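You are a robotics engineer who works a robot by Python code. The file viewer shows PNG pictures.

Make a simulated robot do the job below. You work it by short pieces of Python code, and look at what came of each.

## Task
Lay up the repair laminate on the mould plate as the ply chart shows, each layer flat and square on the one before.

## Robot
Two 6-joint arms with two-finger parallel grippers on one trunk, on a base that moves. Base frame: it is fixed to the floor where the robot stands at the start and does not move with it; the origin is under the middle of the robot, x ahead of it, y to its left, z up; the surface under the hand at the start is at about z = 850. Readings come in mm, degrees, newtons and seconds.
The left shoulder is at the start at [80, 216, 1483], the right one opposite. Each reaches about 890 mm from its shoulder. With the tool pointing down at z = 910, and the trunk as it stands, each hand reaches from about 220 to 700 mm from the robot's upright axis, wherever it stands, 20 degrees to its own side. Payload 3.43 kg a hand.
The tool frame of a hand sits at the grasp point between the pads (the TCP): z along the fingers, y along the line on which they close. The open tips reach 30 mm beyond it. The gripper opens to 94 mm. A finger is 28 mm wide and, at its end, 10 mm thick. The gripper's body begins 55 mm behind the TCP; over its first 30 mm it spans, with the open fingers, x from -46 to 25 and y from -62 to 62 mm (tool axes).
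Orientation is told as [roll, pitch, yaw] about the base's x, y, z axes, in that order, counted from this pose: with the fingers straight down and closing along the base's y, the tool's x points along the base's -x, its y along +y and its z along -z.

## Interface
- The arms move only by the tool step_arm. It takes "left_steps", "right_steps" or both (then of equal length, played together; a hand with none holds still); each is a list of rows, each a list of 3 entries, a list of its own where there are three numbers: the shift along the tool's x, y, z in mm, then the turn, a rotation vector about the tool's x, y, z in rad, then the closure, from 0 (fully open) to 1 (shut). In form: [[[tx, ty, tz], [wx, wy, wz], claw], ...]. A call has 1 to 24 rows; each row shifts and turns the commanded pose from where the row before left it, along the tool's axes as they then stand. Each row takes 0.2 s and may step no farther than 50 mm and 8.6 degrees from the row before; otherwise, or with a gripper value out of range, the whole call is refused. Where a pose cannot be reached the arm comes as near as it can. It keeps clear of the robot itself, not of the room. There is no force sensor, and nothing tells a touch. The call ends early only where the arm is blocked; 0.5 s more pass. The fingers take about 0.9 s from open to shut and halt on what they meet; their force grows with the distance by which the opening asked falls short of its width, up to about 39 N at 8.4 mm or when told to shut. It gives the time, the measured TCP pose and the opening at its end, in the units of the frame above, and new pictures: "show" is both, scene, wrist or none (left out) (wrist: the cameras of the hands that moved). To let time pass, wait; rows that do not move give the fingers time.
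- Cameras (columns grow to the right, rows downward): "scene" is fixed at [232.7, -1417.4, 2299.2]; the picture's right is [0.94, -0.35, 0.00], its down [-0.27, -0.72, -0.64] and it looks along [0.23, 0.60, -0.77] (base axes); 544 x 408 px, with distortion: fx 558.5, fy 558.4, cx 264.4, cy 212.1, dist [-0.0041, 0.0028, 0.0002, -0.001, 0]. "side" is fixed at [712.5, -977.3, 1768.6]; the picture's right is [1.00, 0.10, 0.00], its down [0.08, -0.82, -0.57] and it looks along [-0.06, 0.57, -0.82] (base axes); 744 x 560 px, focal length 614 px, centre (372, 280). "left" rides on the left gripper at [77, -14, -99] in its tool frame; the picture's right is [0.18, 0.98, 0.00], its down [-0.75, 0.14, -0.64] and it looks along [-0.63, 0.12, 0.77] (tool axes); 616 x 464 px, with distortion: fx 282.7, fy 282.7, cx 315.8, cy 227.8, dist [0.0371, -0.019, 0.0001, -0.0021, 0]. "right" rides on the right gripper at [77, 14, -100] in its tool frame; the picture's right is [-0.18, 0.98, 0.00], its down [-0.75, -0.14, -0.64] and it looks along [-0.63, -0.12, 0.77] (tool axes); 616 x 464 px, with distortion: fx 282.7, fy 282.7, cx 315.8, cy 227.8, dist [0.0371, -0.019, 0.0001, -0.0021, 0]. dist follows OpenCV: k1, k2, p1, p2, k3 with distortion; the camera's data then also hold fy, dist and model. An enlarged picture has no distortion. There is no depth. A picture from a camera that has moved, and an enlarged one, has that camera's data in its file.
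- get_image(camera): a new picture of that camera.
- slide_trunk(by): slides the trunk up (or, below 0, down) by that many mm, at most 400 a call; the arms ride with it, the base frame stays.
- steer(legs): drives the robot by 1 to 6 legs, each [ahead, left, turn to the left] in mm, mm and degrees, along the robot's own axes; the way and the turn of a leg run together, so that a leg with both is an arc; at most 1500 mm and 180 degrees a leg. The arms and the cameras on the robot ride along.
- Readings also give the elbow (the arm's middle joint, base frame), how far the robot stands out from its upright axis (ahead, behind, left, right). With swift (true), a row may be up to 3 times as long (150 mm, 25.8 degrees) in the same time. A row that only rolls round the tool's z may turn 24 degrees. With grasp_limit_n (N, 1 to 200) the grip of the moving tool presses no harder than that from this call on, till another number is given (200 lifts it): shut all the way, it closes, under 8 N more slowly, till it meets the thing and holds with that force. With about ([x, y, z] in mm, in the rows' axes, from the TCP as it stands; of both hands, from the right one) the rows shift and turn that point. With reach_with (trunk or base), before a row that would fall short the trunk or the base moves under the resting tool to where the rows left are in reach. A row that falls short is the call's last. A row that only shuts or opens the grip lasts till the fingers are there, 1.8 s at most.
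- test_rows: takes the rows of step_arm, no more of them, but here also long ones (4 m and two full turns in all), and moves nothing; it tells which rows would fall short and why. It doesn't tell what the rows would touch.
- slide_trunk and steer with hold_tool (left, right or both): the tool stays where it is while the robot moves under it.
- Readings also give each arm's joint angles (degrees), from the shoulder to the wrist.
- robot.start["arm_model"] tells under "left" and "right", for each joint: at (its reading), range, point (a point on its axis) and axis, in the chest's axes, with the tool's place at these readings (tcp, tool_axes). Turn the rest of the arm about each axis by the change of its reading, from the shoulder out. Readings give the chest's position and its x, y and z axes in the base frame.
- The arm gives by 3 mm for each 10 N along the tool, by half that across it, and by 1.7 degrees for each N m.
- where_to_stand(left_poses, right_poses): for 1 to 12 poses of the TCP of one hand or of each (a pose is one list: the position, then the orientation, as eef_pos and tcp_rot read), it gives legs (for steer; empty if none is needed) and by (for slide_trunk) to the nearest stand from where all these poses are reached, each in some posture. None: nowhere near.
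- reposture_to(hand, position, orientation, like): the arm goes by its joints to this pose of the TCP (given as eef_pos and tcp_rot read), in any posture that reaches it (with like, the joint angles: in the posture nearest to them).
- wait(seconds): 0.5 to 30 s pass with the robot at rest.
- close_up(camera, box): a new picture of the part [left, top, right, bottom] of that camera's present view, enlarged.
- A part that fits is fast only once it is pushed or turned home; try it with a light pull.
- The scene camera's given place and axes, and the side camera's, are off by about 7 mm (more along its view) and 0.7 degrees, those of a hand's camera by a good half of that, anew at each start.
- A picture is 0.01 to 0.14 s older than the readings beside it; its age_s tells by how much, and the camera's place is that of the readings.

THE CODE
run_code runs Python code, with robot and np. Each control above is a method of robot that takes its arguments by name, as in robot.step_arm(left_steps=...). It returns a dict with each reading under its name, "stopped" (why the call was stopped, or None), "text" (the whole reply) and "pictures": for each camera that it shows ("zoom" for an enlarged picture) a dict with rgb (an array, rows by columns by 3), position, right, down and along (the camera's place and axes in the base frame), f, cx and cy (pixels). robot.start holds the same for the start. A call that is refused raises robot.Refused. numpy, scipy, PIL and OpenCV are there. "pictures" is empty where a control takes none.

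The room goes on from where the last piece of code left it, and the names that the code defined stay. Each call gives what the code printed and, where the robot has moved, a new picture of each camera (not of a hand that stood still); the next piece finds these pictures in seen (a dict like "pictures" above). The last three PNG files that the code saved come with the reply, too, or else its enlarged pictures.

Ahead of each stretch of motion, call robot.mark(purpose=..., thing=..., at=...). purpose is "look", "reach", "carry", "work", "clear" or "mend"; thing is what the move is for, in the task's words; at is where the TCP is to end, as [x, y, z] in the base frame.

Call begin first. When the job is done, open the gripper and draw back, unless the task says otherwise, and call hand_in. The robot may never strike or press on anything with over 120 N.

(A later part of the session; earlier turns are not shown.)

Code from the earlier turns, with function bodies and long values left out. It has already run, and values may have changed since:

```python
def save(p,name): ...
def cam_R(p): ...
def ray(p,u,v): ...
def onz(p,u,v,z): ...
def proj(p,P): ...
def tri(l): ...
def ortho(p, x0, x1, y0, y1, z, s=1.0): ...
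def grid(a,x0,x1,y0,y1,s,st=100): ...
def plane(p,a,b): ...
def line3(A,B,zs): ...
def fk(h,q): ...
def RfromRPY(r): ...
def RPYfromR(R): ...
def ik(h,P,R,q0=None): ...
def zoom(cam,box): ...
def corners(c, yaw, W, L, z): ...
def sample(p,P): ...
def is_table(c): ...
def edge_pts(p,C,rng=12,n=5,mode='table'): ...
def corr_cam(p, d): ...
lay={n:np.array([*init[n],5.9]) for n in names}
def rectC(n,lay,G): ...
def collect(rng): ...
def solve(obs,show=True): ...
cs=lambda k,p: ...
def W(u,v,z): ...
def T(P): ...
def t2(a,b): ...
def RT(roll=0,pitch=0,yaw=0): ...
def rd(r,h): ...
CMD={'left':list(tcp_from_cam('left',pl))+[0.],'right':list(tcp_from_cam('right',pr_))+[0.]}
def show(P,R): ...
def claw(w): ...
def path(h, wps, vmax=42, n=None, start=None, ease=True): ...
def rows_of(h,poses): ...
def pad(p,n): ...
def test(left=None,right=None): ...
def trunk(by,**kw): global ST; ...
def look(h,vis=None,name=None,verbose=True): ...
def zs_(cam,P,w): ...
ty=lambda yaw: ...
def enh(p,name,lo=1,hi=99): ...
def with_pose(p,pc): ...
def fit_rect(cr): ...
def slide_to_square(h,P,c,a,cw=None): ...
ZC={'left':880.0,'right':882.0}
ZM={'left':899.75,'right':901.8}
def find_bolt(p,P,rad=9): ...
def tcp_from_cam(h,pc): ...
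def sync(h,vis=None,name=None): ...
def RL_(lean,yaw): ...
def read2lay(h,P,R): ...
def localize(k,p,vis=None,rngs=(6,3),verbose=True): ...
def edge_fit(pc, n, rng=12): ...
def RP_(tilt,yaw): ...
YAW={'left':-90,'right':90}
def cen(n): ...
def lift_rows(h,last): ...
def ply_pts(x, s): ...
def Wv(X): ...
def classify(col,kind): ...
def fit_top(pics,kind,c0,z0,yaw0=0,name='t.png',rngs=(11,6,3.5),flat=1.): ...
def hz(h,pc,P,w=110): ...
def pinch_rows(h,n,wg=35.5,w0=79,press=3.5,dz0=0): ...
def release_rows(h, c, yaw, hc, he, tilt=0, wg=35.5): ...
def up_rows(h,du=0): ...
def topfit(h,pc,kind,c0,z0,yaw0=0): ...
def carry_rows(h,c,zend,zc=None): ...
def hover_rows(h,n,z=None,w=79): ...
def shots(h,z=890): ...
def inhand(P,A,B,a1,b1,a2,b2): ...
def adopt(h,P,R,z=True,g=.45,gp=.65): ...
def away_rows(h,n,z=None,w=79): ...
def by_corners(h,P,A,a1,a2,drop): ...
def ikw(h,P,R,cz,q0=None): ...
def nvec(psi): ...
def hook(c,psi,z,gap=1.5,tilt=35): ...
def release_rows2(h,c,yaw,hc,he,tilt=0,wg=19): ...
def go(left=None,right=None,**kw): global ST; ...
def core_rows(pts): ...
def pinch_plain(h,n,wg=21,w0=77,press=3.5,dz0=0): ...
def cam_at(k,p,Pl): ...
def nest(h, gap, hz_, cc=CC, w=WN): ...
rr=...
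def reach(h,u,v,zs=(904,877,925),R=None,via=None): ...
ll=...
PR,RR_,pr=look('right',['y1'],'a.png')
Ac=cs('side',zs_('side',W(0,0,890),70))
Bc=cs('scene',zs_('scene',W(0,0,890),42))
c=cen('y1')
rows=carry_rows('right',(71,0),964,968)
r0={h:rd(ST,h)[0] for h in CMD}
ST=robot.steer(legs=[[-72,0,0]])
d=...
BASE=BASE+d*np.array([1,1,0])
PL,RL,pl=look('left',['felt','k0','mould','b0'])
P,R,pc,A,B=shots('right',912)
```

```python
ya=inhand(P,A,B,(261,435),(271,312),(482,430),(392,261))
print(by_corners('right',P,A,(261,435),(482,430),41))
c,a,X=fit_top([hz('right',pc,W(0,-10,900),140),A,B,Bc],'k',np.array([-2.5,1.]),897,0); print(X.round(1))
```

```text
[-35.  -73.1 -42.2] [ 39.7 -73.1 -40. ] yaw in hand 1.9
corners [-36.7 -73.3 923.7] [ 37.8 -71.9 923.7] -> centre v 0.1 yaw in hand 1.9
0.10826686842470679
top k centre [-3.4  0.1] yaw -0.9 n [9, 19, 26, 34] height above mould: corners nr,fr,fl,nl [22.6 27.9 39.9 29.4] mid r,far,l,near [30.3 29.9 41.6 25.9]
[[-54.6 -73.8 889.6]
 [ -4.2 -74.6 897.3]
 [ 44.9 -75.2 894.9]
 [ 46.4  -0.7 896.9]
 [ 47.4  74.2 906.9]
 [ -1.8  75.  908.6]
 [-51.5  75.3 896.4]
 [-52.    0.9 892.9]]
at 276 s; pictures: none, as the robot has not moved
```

```python
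adopt('right',P,R); adopt('left',PL,RL)
rows=release_rows('right',(-2.2,0),-1.3,33,28.5,-2.6,wg=35)
robot.mark(purpose='carry',thing='yellow aramid cloth (ply 12)',at=list(map(float,rows[-1][0])))
go(right=rows)
rows=away_rows('right','w0')
robot.mark(purpose='reach',thing='white fibre cloth (ply 14)',at=list(map(float,rows[-1][0])))
go(right=rows[:4]); rest=rows[4:]
P,R,pc,A,B=shots('right',900)
c,a,X=topfit('right',pc,'y',(-1,0),900)
```

```text
right t 283.7 cmd [ -3.7  -0.  931.8] read uvz [ -2.7   3.  931.2] rpy [-2.6   0.   89.05] w 90.3 q [-25.4, -6.6, 0.0, 110.5, -1.1, -101.6, -64.1] trunk 49.0
right t 285.1 cmd [-14.1 -39.1 972.4] read uvz [-15.6 -37.7 968.8] rpy [-0.4   0.1  89.85] w 90.3 q [-18.9, -8.3, 0.0, 119.3, -0.3, -110.7, -71.4] trunk 49.0
right 18 bolts 2 shift [-0.8  0.6  0. ] rot [-0.25 -0.03 -0.07]
right by camera uvz [-15.3 -38.  970.6] rpy [-0.38  0.43 89.39] | minus cmd [-1.2  1.  -1.8]
top y centre [-2.1 -0.4] yaw -0.9 n [40, 19, 18] height above mould: corners nr,fr,fl,nl [23.2 26.5 37.  28.9] mid r,far,l,near [29.  31.8 38.  26.1]
at 285 s; pictures: scene, right, side, b.png, c.png, t.png
```

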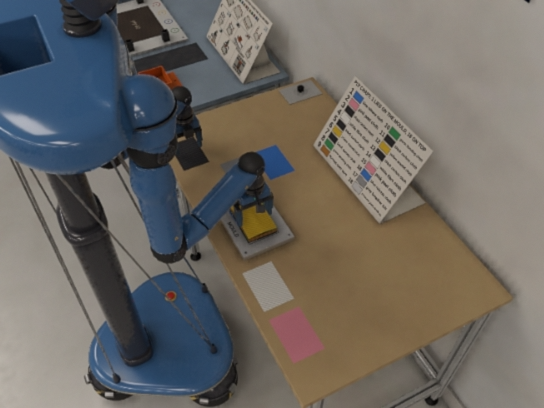

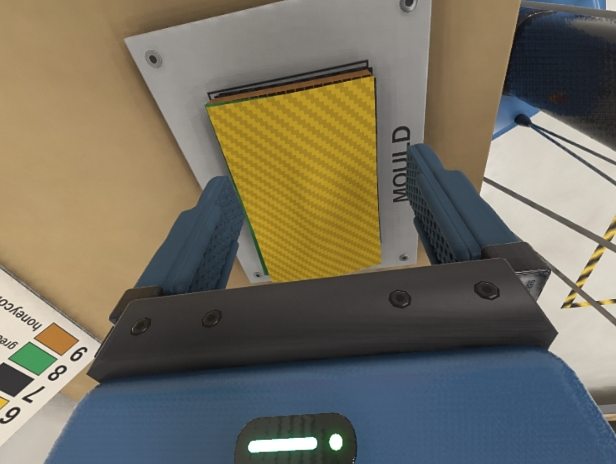

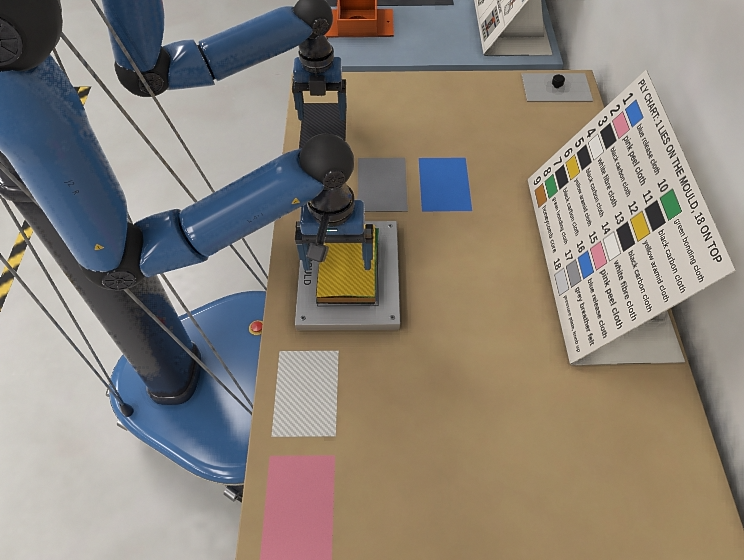

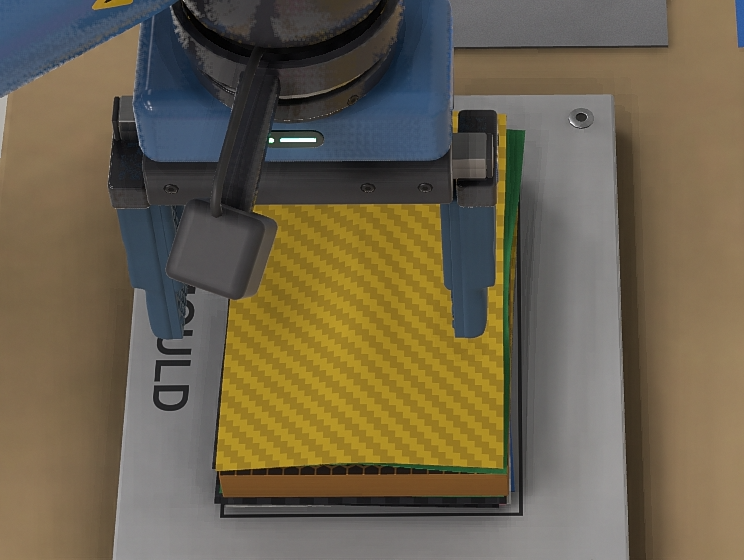

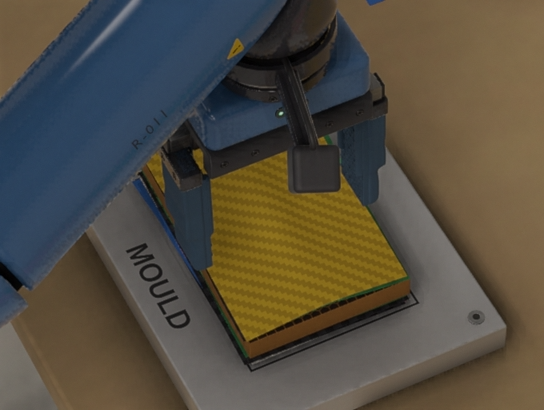

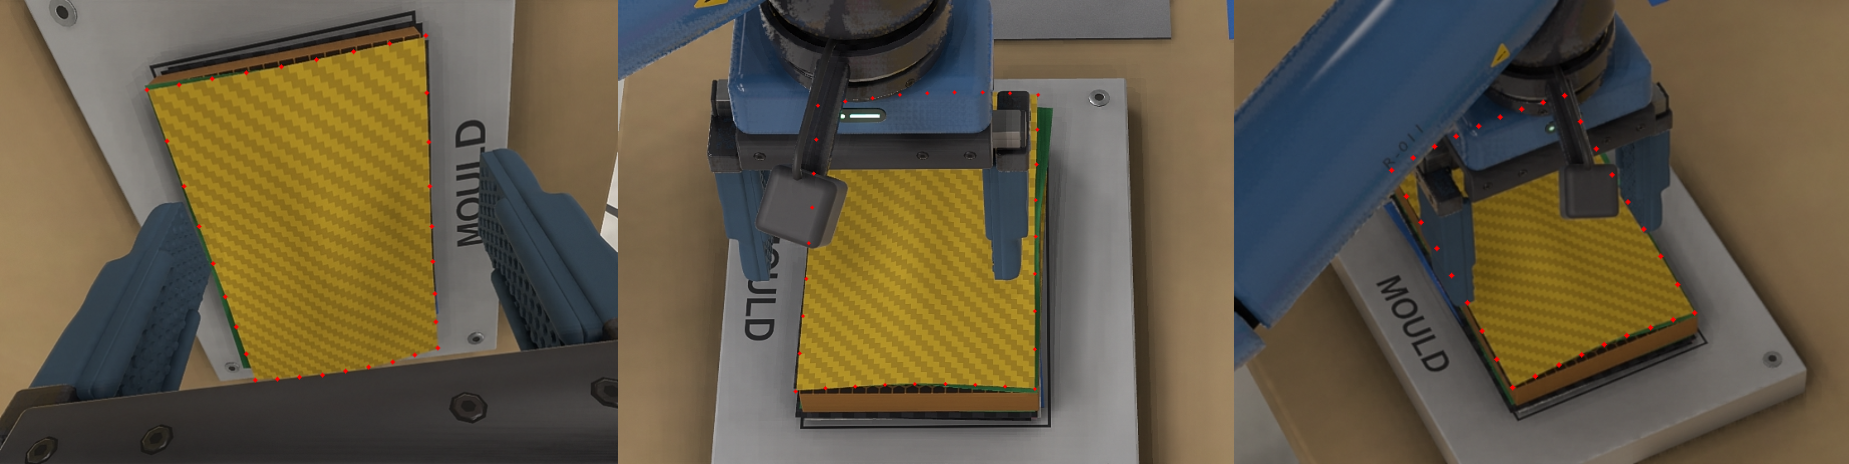

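```python
adopt('right',P,R)
PL,RL,pl=look('left',['felt','k0','b0']); adopt('left',PL,RL,gp=.8)
rr=path('right',[(W(-52,-182,948),RT(0,0,90),claw(79)),(W(*cen('w0'),ZC['right']+24),)],vmax=45)
ll=pinch_rows('left','k0',wg=35,w0=79.3)
robot.mark(purpose='reach',thing='black carbon cloth (ply 13)',at=list(map(float,ll[-1][0])))
go(left=ll,right=rr)
```

```text
left 16 bolts 0 shift [-0.9 -1.1  0.3] rot [-0.02 -0.14 -0.16]
left by camera uvz [-65.5 407.8 906.3] rpy [ -0.12  -0.04 -90.1 ] | minus cmd [ 0.8 -0.1 -0.5]
left t 287.6 cmd [-65.  410.  877.1] read uvz [-70.2 410.4 880.1] rpy [ -0.     0.1  -89.65] w 34.1 q [26.3, -16.8, 0.0, 110.5, -0.2, -93.6, -115.6] trunk 49.0
right t 287.6 cmd [ -65.1 -230.1  906. ] read uvz [ -61.6 -228.6  908. ] rpy [ 0.   -0.4  90.45] w 79.3 q [22.6, -16.2, 0.0, 114.8, 0.2, -98.7, -113.2] trunk 49.0
at 288 s; pictures: scene, right, left, side, 677_zoom.png
```

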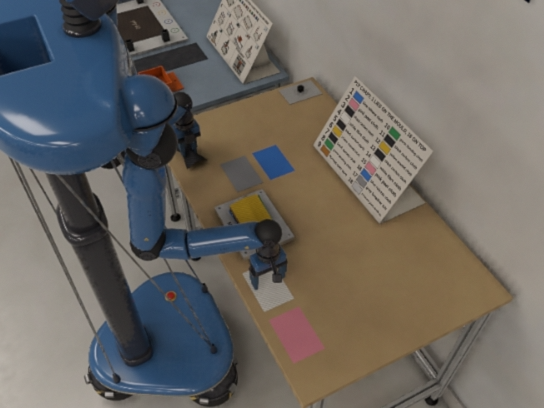

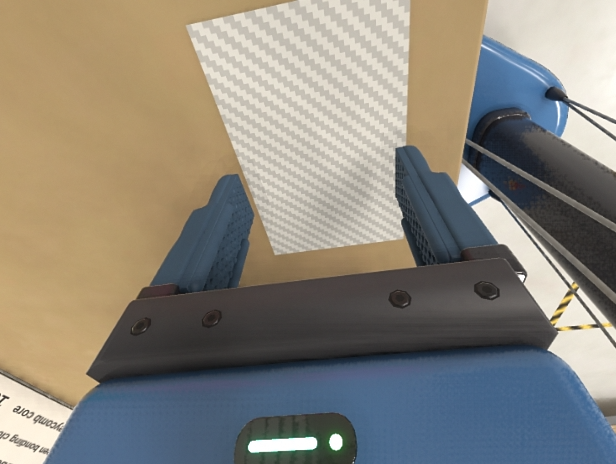

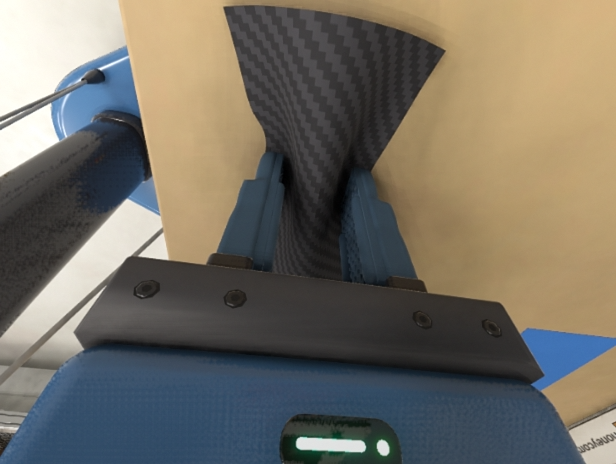

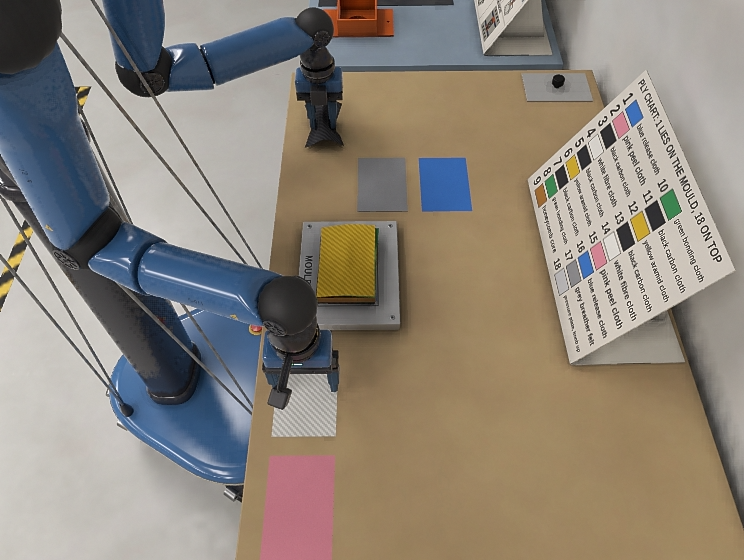

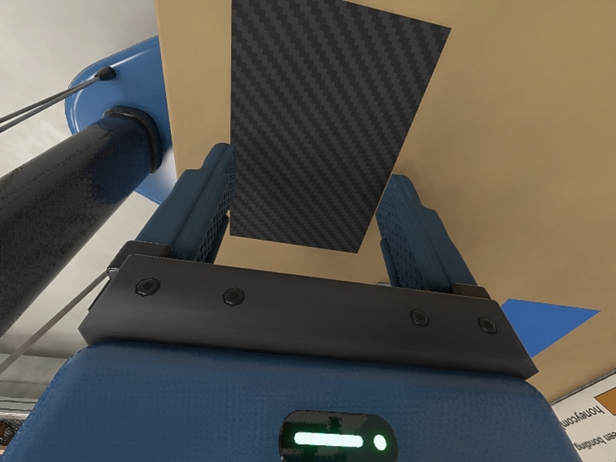

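```python
Ay=cs('side',zs_('side',W(0,0,895),70)); By=cs('scene',zs_('scene',W(0,0,895),42))
c,a,X=fit_top([Ay,By,hz('right',pc,W(0,0,900),140)][:2],'y',np.array([-2.,0]),898,-.9)
lay.pop('k0',None); NEAR=['mould','felt','b0','w0']
rows=carry_rows('left',(-2,0),962,970)
robot.mark(purpose='carry',thing='black carbon cloth (ply 13)',at=list(map(float,W(-2,0,931))))
go(left=rows)
P,R,pc,A,B=shots('left',912)
```

```text
top y centre [-2.2 -1. ] yaw -0.8 n [37, 21] height above mould: corners nr,fr,fl,nl [24.5 27.3 37.5 29.9] mid r,far,l,near [29.9 32.2 40.  27.4]
left t 291.6 cmd [ -2.  -0. 962.] read uvz [ -3.4  -1.7 961.5] rpy [  0.     0.1  -89.75] w 34.7 q [-45.7, 10.7, 0.0, 95.9, 0.0, -106.8, -43.6] trunk 49.0
left 10 bolts 0 shift [ 0.2 -0.   0.3] rot [ 0.02 -0.01  0.01]
left by camera uvz [ -1.8   1.1 960.1] rpy [ -0.18   0.01 -90.03] | minus cmd [ 0.2  1.1 -1.9]
at 292 s; pictures: scene, left, side, a.png, b.png, c.png
```

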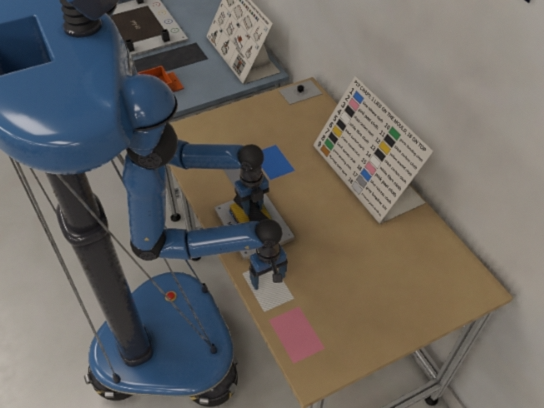

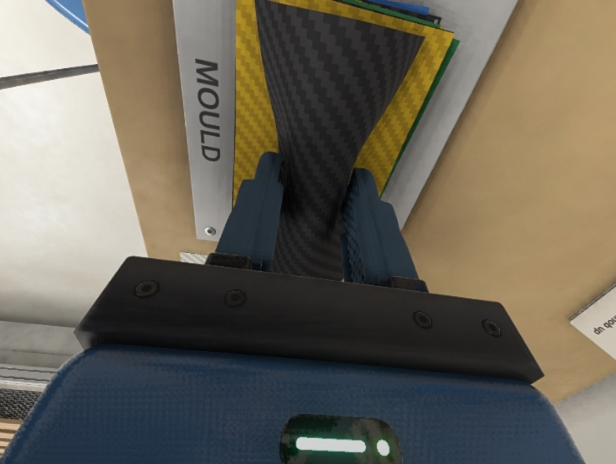

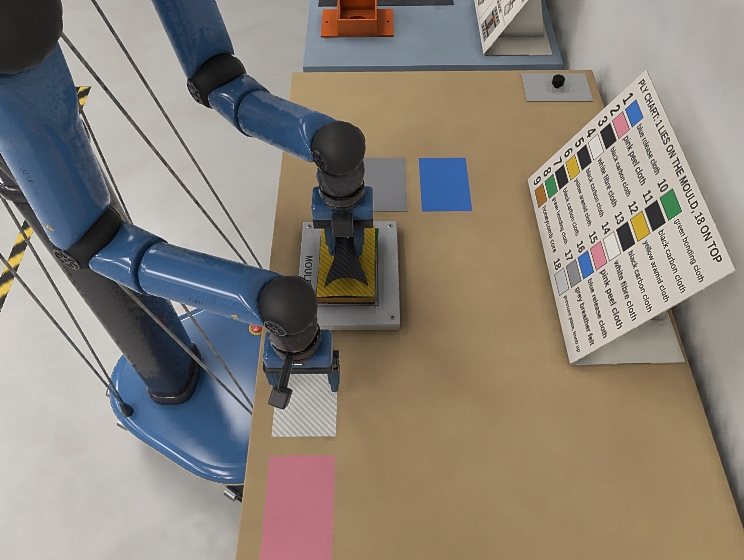

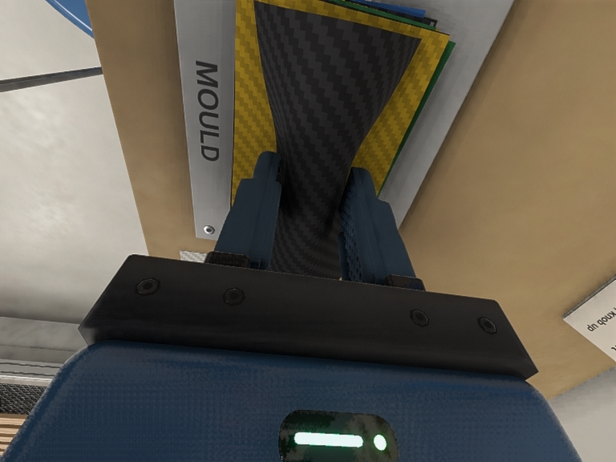

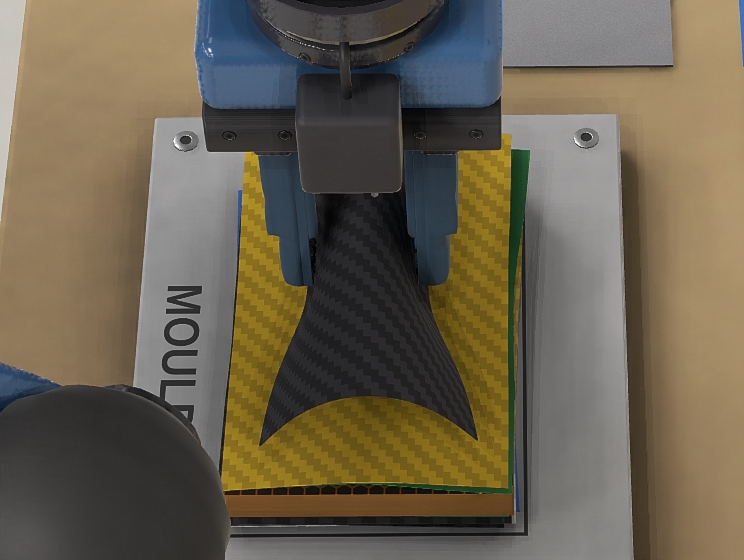

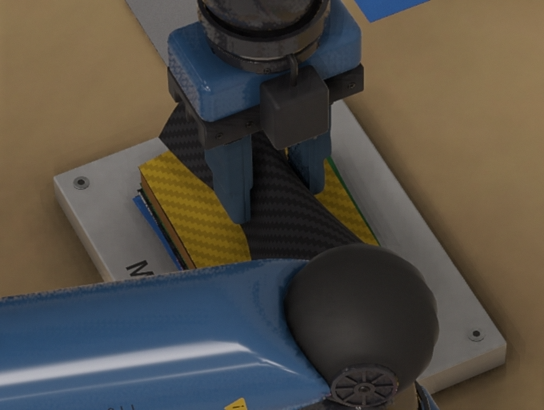

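```python
vv=by_corners('left',P,A,(260,446),(478,441),41)
adopt('left',P,R)
rows=release_rows('left',(-2.2,-.3),-.5,33.7,29.6,-2.8,wg=35)
robot.mark(purpose='carry',thing='black carbon cloth (ply 13)',at=list(map(float,rows[-1][0])))
go(left=rows)
rows=away_rows('left','b0')
robot.mark(purpose='reach',thing='blue release cloth (ply 16)',at=list(map(float,rows[-1][0])))
go(left=rows[:4])
P,R,pc,A,B=shots('left',900)
c,a,X=topfit('left',pc,'k',(-2,0),900)
```

```text
corners [-37.4 -74.7 919.1] [ 36.4 -73.2 919.1] -> centre v -1.3 yaw in hand 1.0
left t 293.8 cmd [ -3.8  -0.3 930.8] read uvz [ -4.1  -0.2 933.4] rpy [  2.9    0.1  -89.95] w 89.9 q [-46.9, 8.9, 0.0, 93.2, -2.2, -100.3, -43.2] trunk 49.0
left t 295.2 cmd [ 25.1  33.8 972.4] read uvz [ 24.3  32.3 974.2] rpy [  0.3   -0.3  -89.55] w 89.9 q [-39.8, 10.5, 0.0, 98.6, 0.0, -108.7, -49.4] trunk 49.0
left 20 bolts 2 shift [ 1.2 -1.  -1.1] rot [-0.05  0.08  0.  ]
left by camera uvz [ 26.5  32.1 972.2] rpy [  0.11  -0.32 -90.01] | minus cmd [ 1.4 -1.7 -0.2]
top k centre [-1.7 -2.8] yaw 0.0 n [30, 35, 16] height above mould: corners nr,fr,fl,nl [24.2 25.6 35.5 27.7] mid r,far,l,near [28.2 29.8 37.8 28.3]
at 295 s; pictures: scene, left, side, b.png, c.png, t.png
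```

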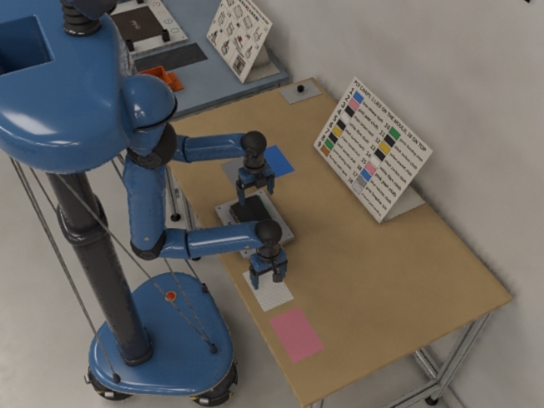

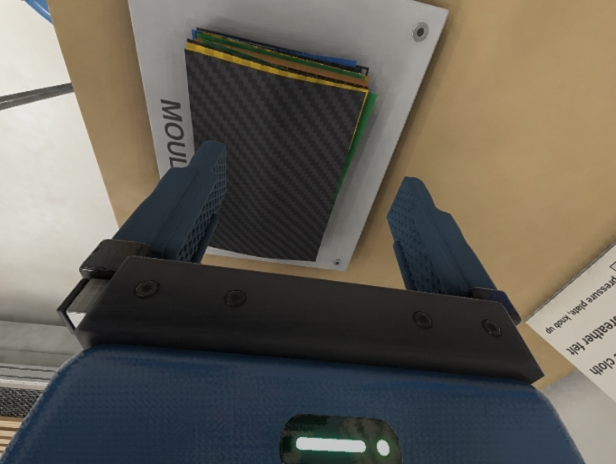

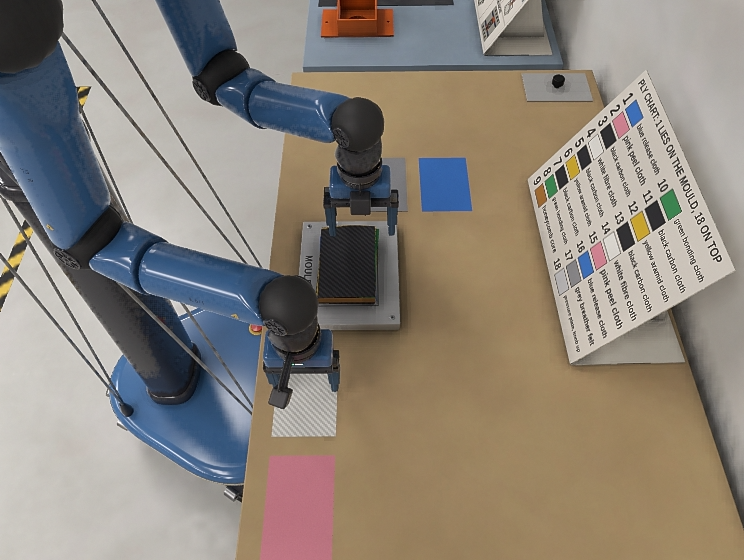

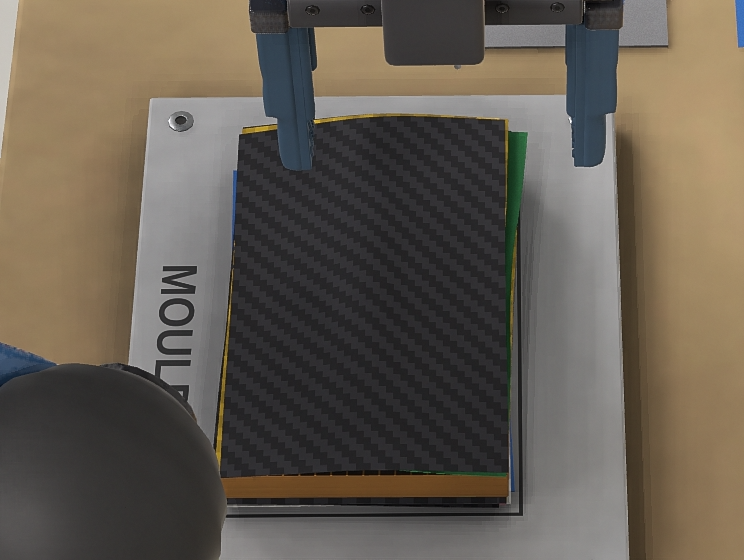

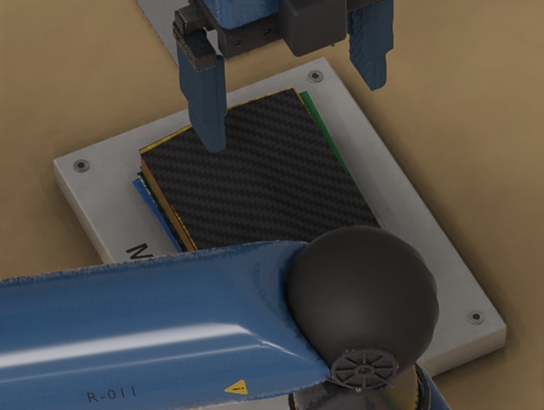

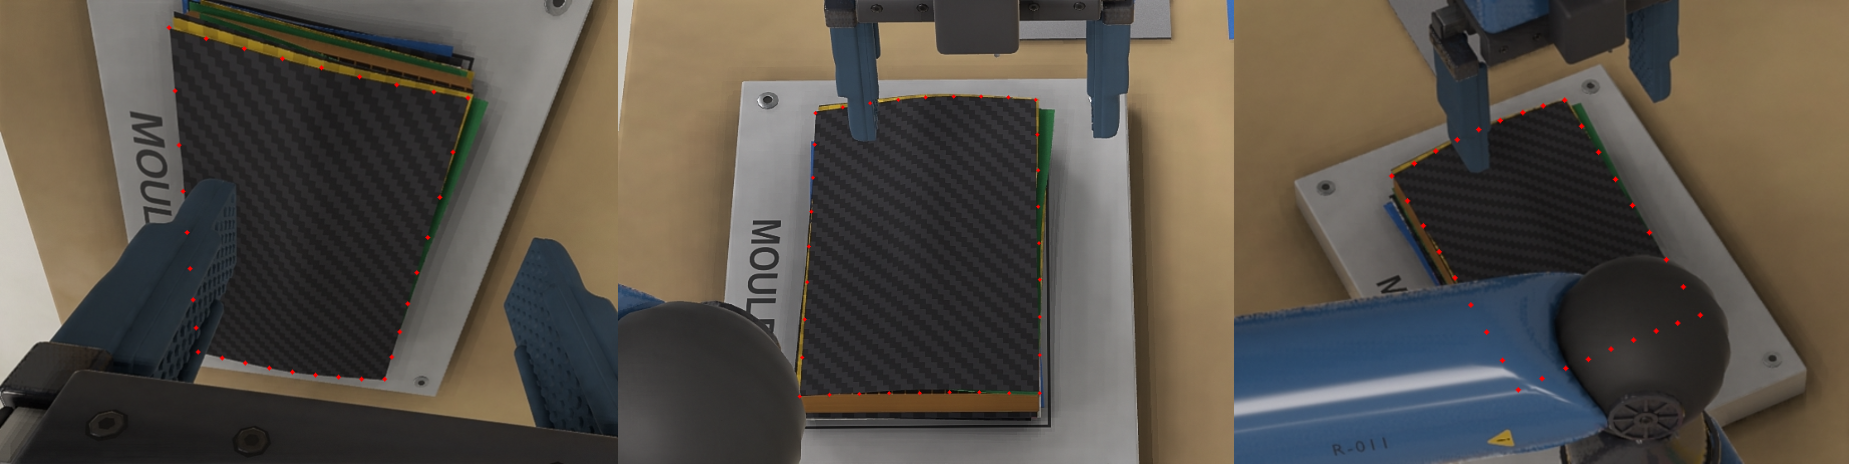

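```python
adopt('left',P,R)
PR,RR_,pr=look('right',['w0','mould']); adopt('right',PR,RR_,gp=.8)
c=np.array(cen('b0'))
ll=path('left',[(W(c[0]-35,c[1]-40,945),RT(0,0,-90),claw(79)),(W(*c,ZC['left']+24),)],vmax=45)
rr=[(p+W(-.3,0,0)-W(0,0,0),R_,c_) for p,R_,c_ in pinch_rows('right','w0',wg=35,w0=79.5)]
robot.mark(purpose='reach',thing='white fibre cloth (ply 14)',at=list(map(float,rr[-1][0])))
go(left=ll,right=rr)
```

```text
right 13 bolts 0 shift [-0.1  0.8  0.6] rot [ 0.02 -0.    0.02]
right by camera uvz [ -62.4 -229.7  907.9] rpy [ 0.01 -0.25 89.98] | minus cmd [2.7 0.5 1.9]
left t 297.5 cmd [191.2 229.8 904. ] read uvz [186.1 235.1 906.6] rpy [  0.1    0.1  -89.65] w 79.3 q [-7.6, 21.2, 0.0, 71.3, -0.2, -92.4, -81.7] trunk 49.0
right t 297.5 cmd [ -65.4 -230.1  879.1] read uvz [ -66.2 -228.6  881.5] rpy [-0.    0.2  90.35] w 33.3 q [22.6, -16.6, 0.0, 110.4, -0.2, -93.7, -113.2] trunk 49.0
at 297 s; pictures: scene, right, left, side, 701_zoom.png
```

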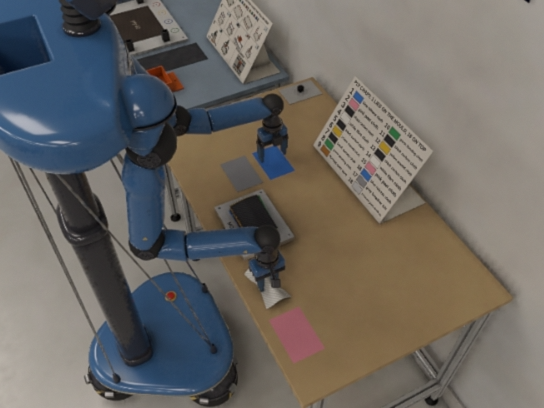

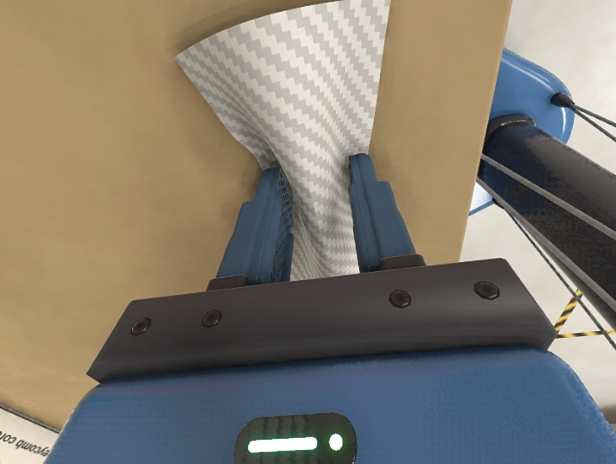

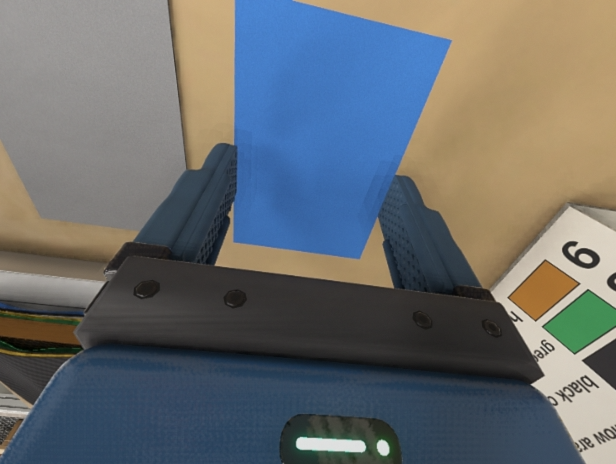

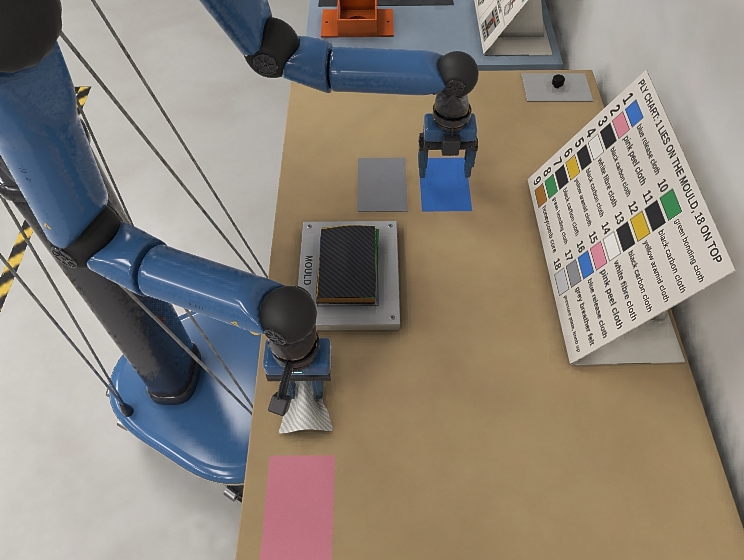

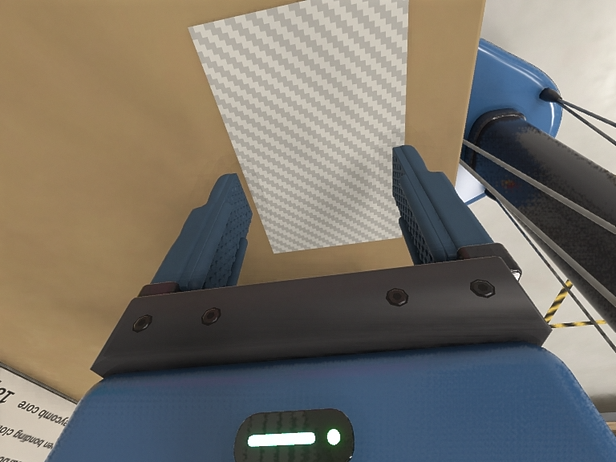

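```python
lay.pop('w0',None); NEAR=['mould','felt','b0','p0']
rows=carry_rows('right',(-2,0),964,972)
robot.mark(purpose='carry',thing='white fibre cloth (ply 14)',at=list(map(float,W(-2,0,933))))
go(right=rows)
P,R,pc,A,B=shots('right',912)
```

```text
right t 300.4 cmd [ -2.  -0. 964.] read uvz [ -5.3   1.7 961. ] rpy [-0.    0.3  90.45] w 34.2 q [-25.1, -4.5, 0.0, 114.1, -0.3, -109.7, -65.6] trunk 49.0
right 20 bolts 1 shift [ 0.3 -1.5  0.4] rot [-0.01 -0.08  0.  ]
right by camera uvz [ -4.9   0.3 962.9] rpy [-0.08  0.33 89.99] | minus cmd [-2.9  0.3 -1.1]
at 300 s; pictures: scene, right, side, a.png, b.png, c.png
```

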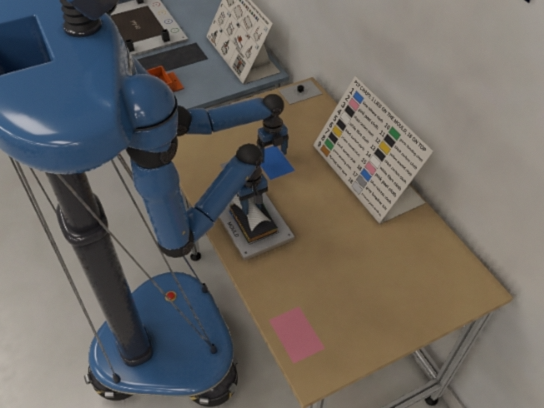

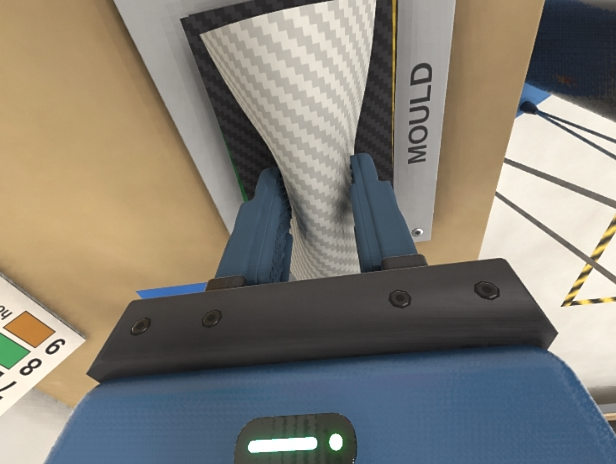

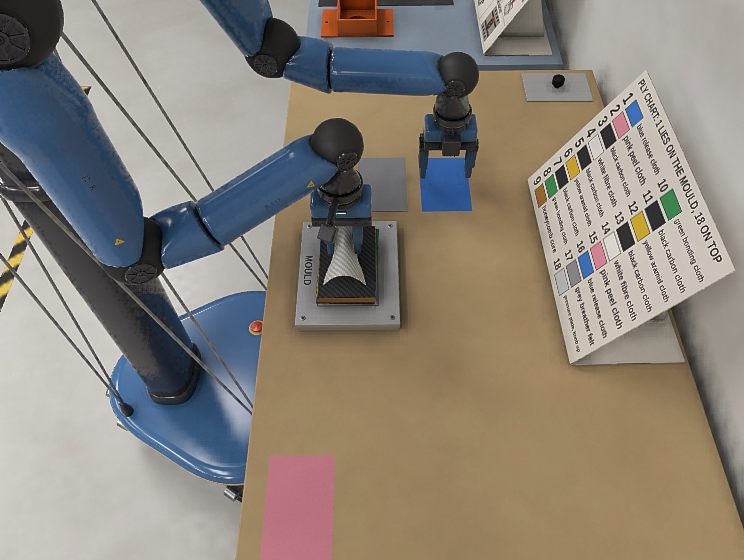

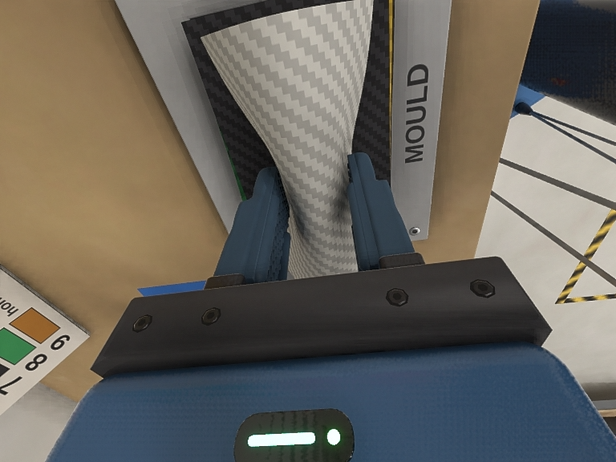

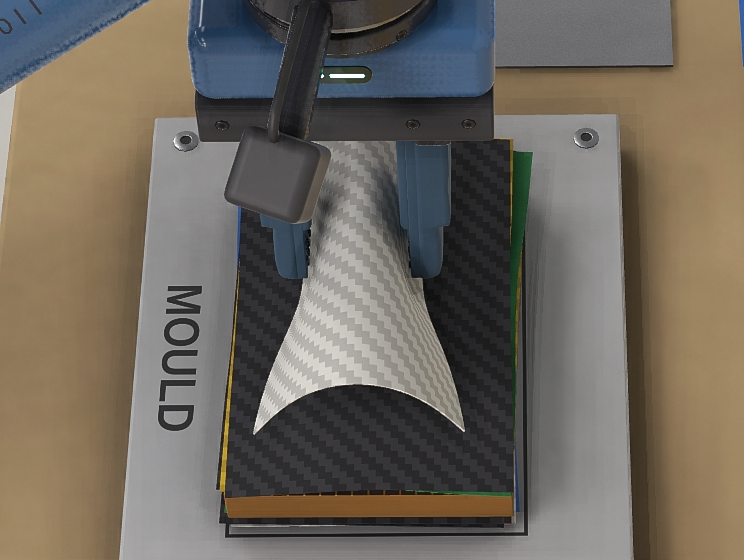

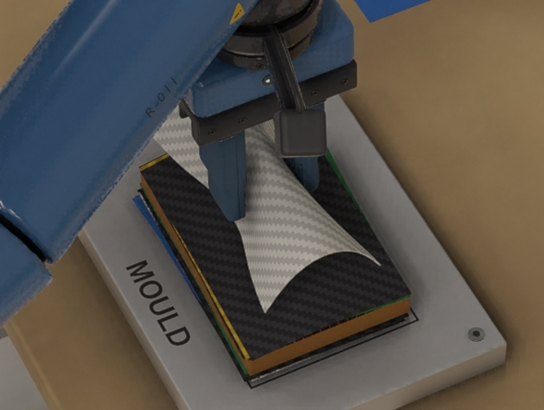

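```python
ya=inhand(P,A,B,(253,435),(265,314),(465,432),(381,266))
vv=by_corners('right',P,A,(253,435),(465,432),41)
adopt('right',P,R)
rows=release_rows('right',(-2,-.7),-.3-.5*ya,33,29,-1.6,wg=35)
robot.mark(purpose='carry',thing='white fibre cloth (ply 14)',at=list(map(float,rows[-1][0])))
go(right=rows)
rows=away_rows('right','p0')
robot.mark(purpose='reach',thing='pink peel cloth (ply 15)',at=list(map(float,rows[-1][0])))
go(right=rows[:4])
P,R,pc,A,B=shots('right',900)
c,a,X=topfit('right',pc,'w',(-2,0),900)
```

```text
[-34.8 -71.6 -42.4] [ 36.9 -71.3 -41.7] yaw in hand 0.8
corners [-39.6 -72.1 921.9] [ 32.  -71.4 921.9] -> centre v 0.9 yaw in hand 0.9
right t 302.7 cmd [ -2.9  -0.7 932.3] read uvz [ -2.8   1.9 931.6] rpy [-1.5  -0.3  89.95] w 89.7 q [-24.7, -5.9, 0.0, 109.9, -0.3, -102.5, -65.6] trunk 49.0
right t 304.0 cmd [ -9.5 -44.2 973.7] read uvz [ -8.8 -43.  971.8] rpy [-0.3  -0.2  90.55] w 89.7 q [-17.4, -7.5, 0.0, 118.9, 0.0, -110.9, -73.3] trunk 49.0
right 15 bolts 2 shift [-0.3  1.7  0.6] rot [-0.11 -0.19 -0.03]
right by camera uvz [ -9.5 -43.8 972.4] rpy [-0.64 -0.08 89.89] | minus cmd [ 0.   0.4 -1.3]
top w centre [-2.9 -0.1] yaw -0.6 n [37, 17, 19] height above mould: corners nr,fr,fl,nl [25.  27.5 35.8 32.5] mid r,far,l,near [28.4 32.4 36.4 27.3]
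at 304 s; pictures: scene, right, side, b.png, c.png, t.png
```

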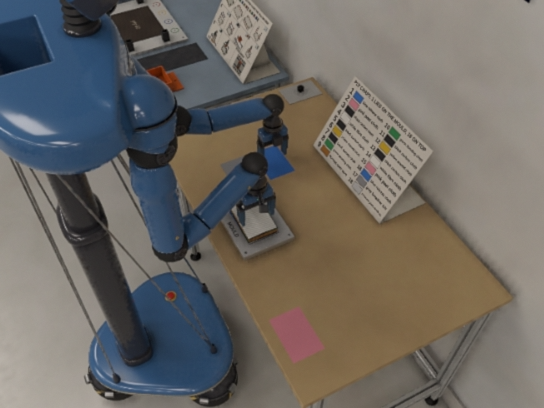

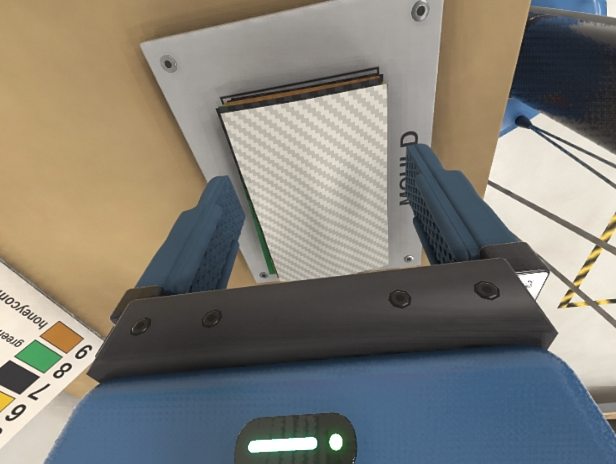

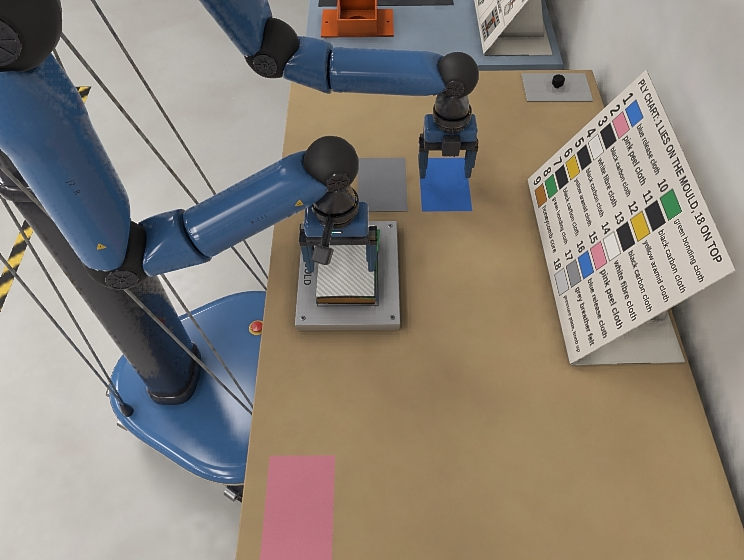

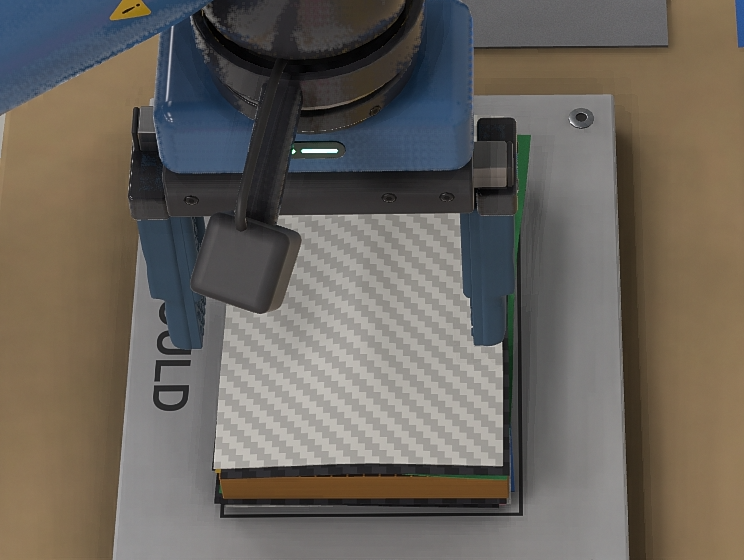

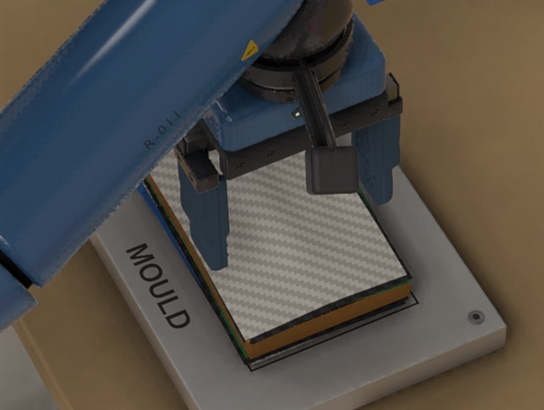

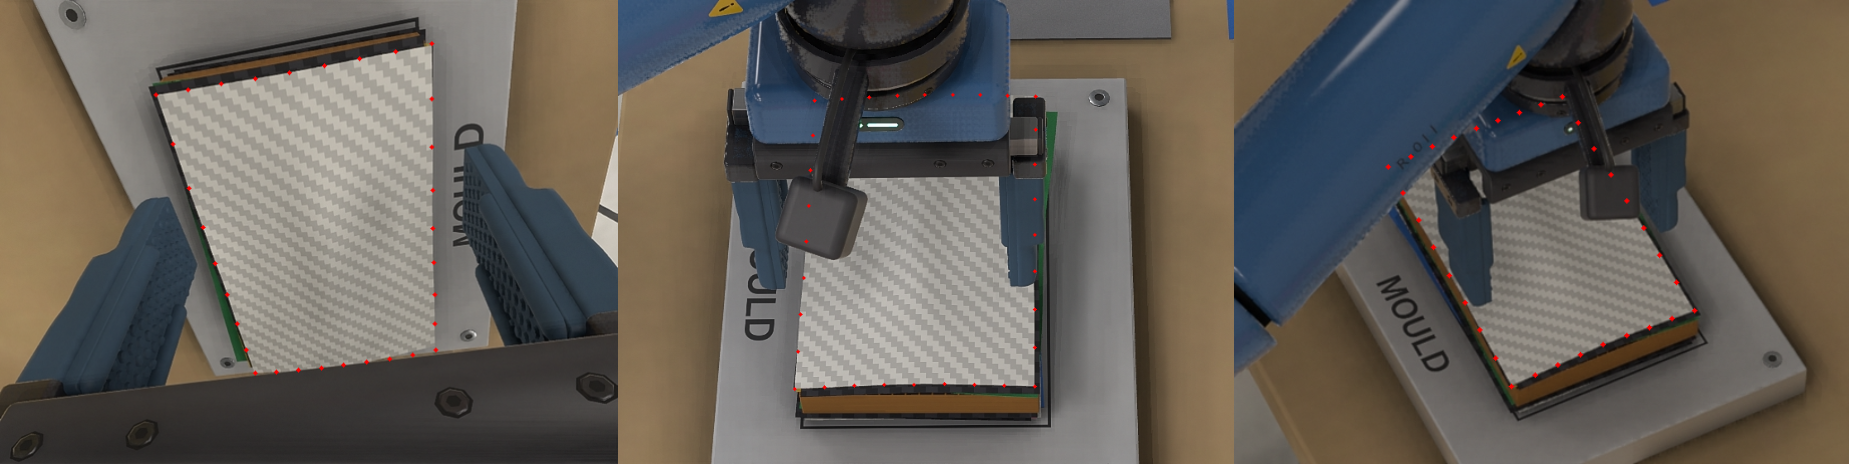

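```python
adopt('right',P,R)
PL,RL,pl=look('left',['felt','b0']); adopt('left',PL,RL)
def fence(h,uface,v,hz_,w=30):
    s=1 if uface>0 else -1
    return (W(uface+s*(w/2+10),v,ZM[h]+hz_),RT(0,0,YAW[h]),claw(w))
rr=path('right',[fence('right',-45,-5,62,55),fence('right',-62,34,42,30),fence('right',-60,38,19)],vmax=35)
ll=path('left',[fence('left',95,110,45,45),fence('left',70,62,32,30),fence('left',66,56,19)],vmax=35)
n=max(len(rr),len(ll))
rr=path('right',[fence('right',-45,-5,62,55),fence('right',-62,34,42,30),fence('right',-60,38,19)],n=n)
r2=[fence('right',u,38,19) for u in (-56,-53.5,-52.5,-52.5,-52.5,-52.5)]; l2=[fence('left',u,56,19) for u in (62,59,56,53.5,51.5,50.5)]
test(left=ll+l2,right=rr+r2)
```

```text
left 20 bolts 0 shift [ 1.2 -2.  -0.1] rot [0.01 0.06 0.  ]
left by camera uvz [189.6 231.5 906.4] rpy [  0.07   0.25 -90.07] | minus cmd [-1.6  1.7  2.4]
every row is in reach
at 304 s; pictures: scene, side, 722_zoom.png
```

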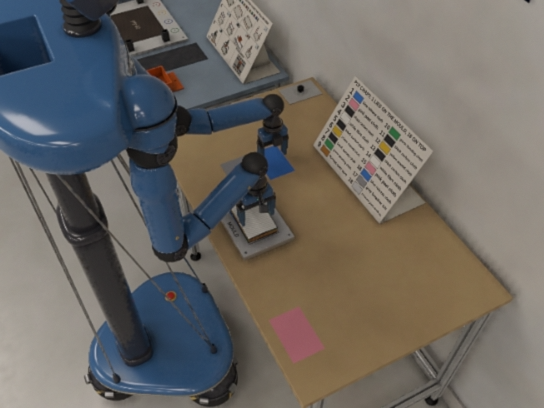

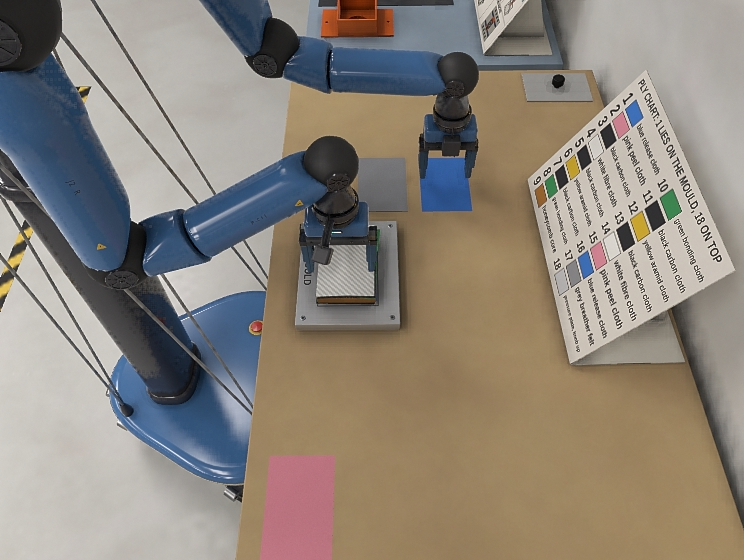

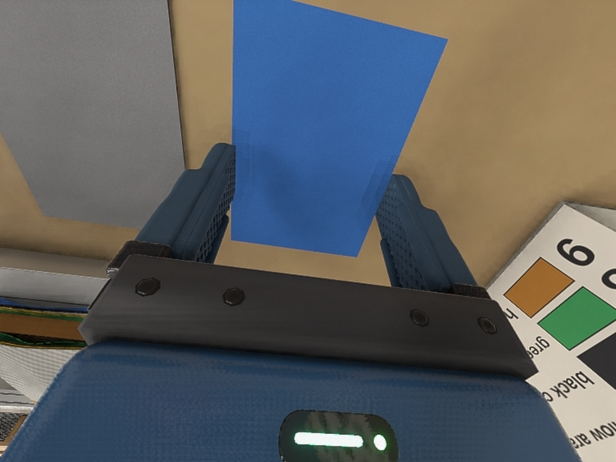

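```python
rr=path('right',[(W(-70,-5,ZM['right']+64),RT(0,0,90),claw(32)),fence('right',-62,34,42,30),fence('right',-60,38,19)],n=n+1)
ll=path('left',[fence('left',95,110,45,36),fence('left',70,62,32,30),fence('left',66,56,19)],n=n+1)
robot.mark(purpose='mend',thing='green bonding cloth (ply 10): push its corner flush',at=list(map(float,l2[-1][0])))
go(left=ll,right=rr)
PL,RL,pl=look('left',NEAR,'a.png'); PR,RR_,pr=look('right',NEAR,'b.png')
Ac=cs('side',zs_('side',W(0,0,890),80)); save(Ac,'c.png')
```

```text
left t 306.6 cmd [ 91.   56.  918.8] read uvz [ 90.   57.6 921.6] rpy [  0.2    0.2  -89.45] w 33.9 q [-32.1, 16.0, 0.0, 81.4, -0.2, -97.3, -57.0] trunk 49.0
right t 306.6 cmd [-85.   38.  920.8] read uvz [-85.5  38.  920.7] rpy [ 0.4  -0.3  90.45] w 30.2 q [-38.8, -13.4, 0.0, 115.0, 0.5, -101.7, -51.8] trunk 49.0
left 11 bolts 2 shift [ 0.9 -0.8 -0.3] rot [ 0.02 -0.05 -0.07]
left by camera uvz [ 92.7  55.3 919. ] rpy [  0.09   0.19 -90.  ] | minus cmd [ 1.7 -0.7  0.2]
right 14 bolts 1 shift [ 0.1 -0.8  0.7] rot [ 0.11 -0.06  0.05]
right by camera uvz [-84.9  36.7 922.8] rpy [ 0.32 -0.32 90.01] | minus cmd [ 0.1 -1.3  2. ]
at 307 s; pictures: scene, right, left, side, a.png, b.png, c.png
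```

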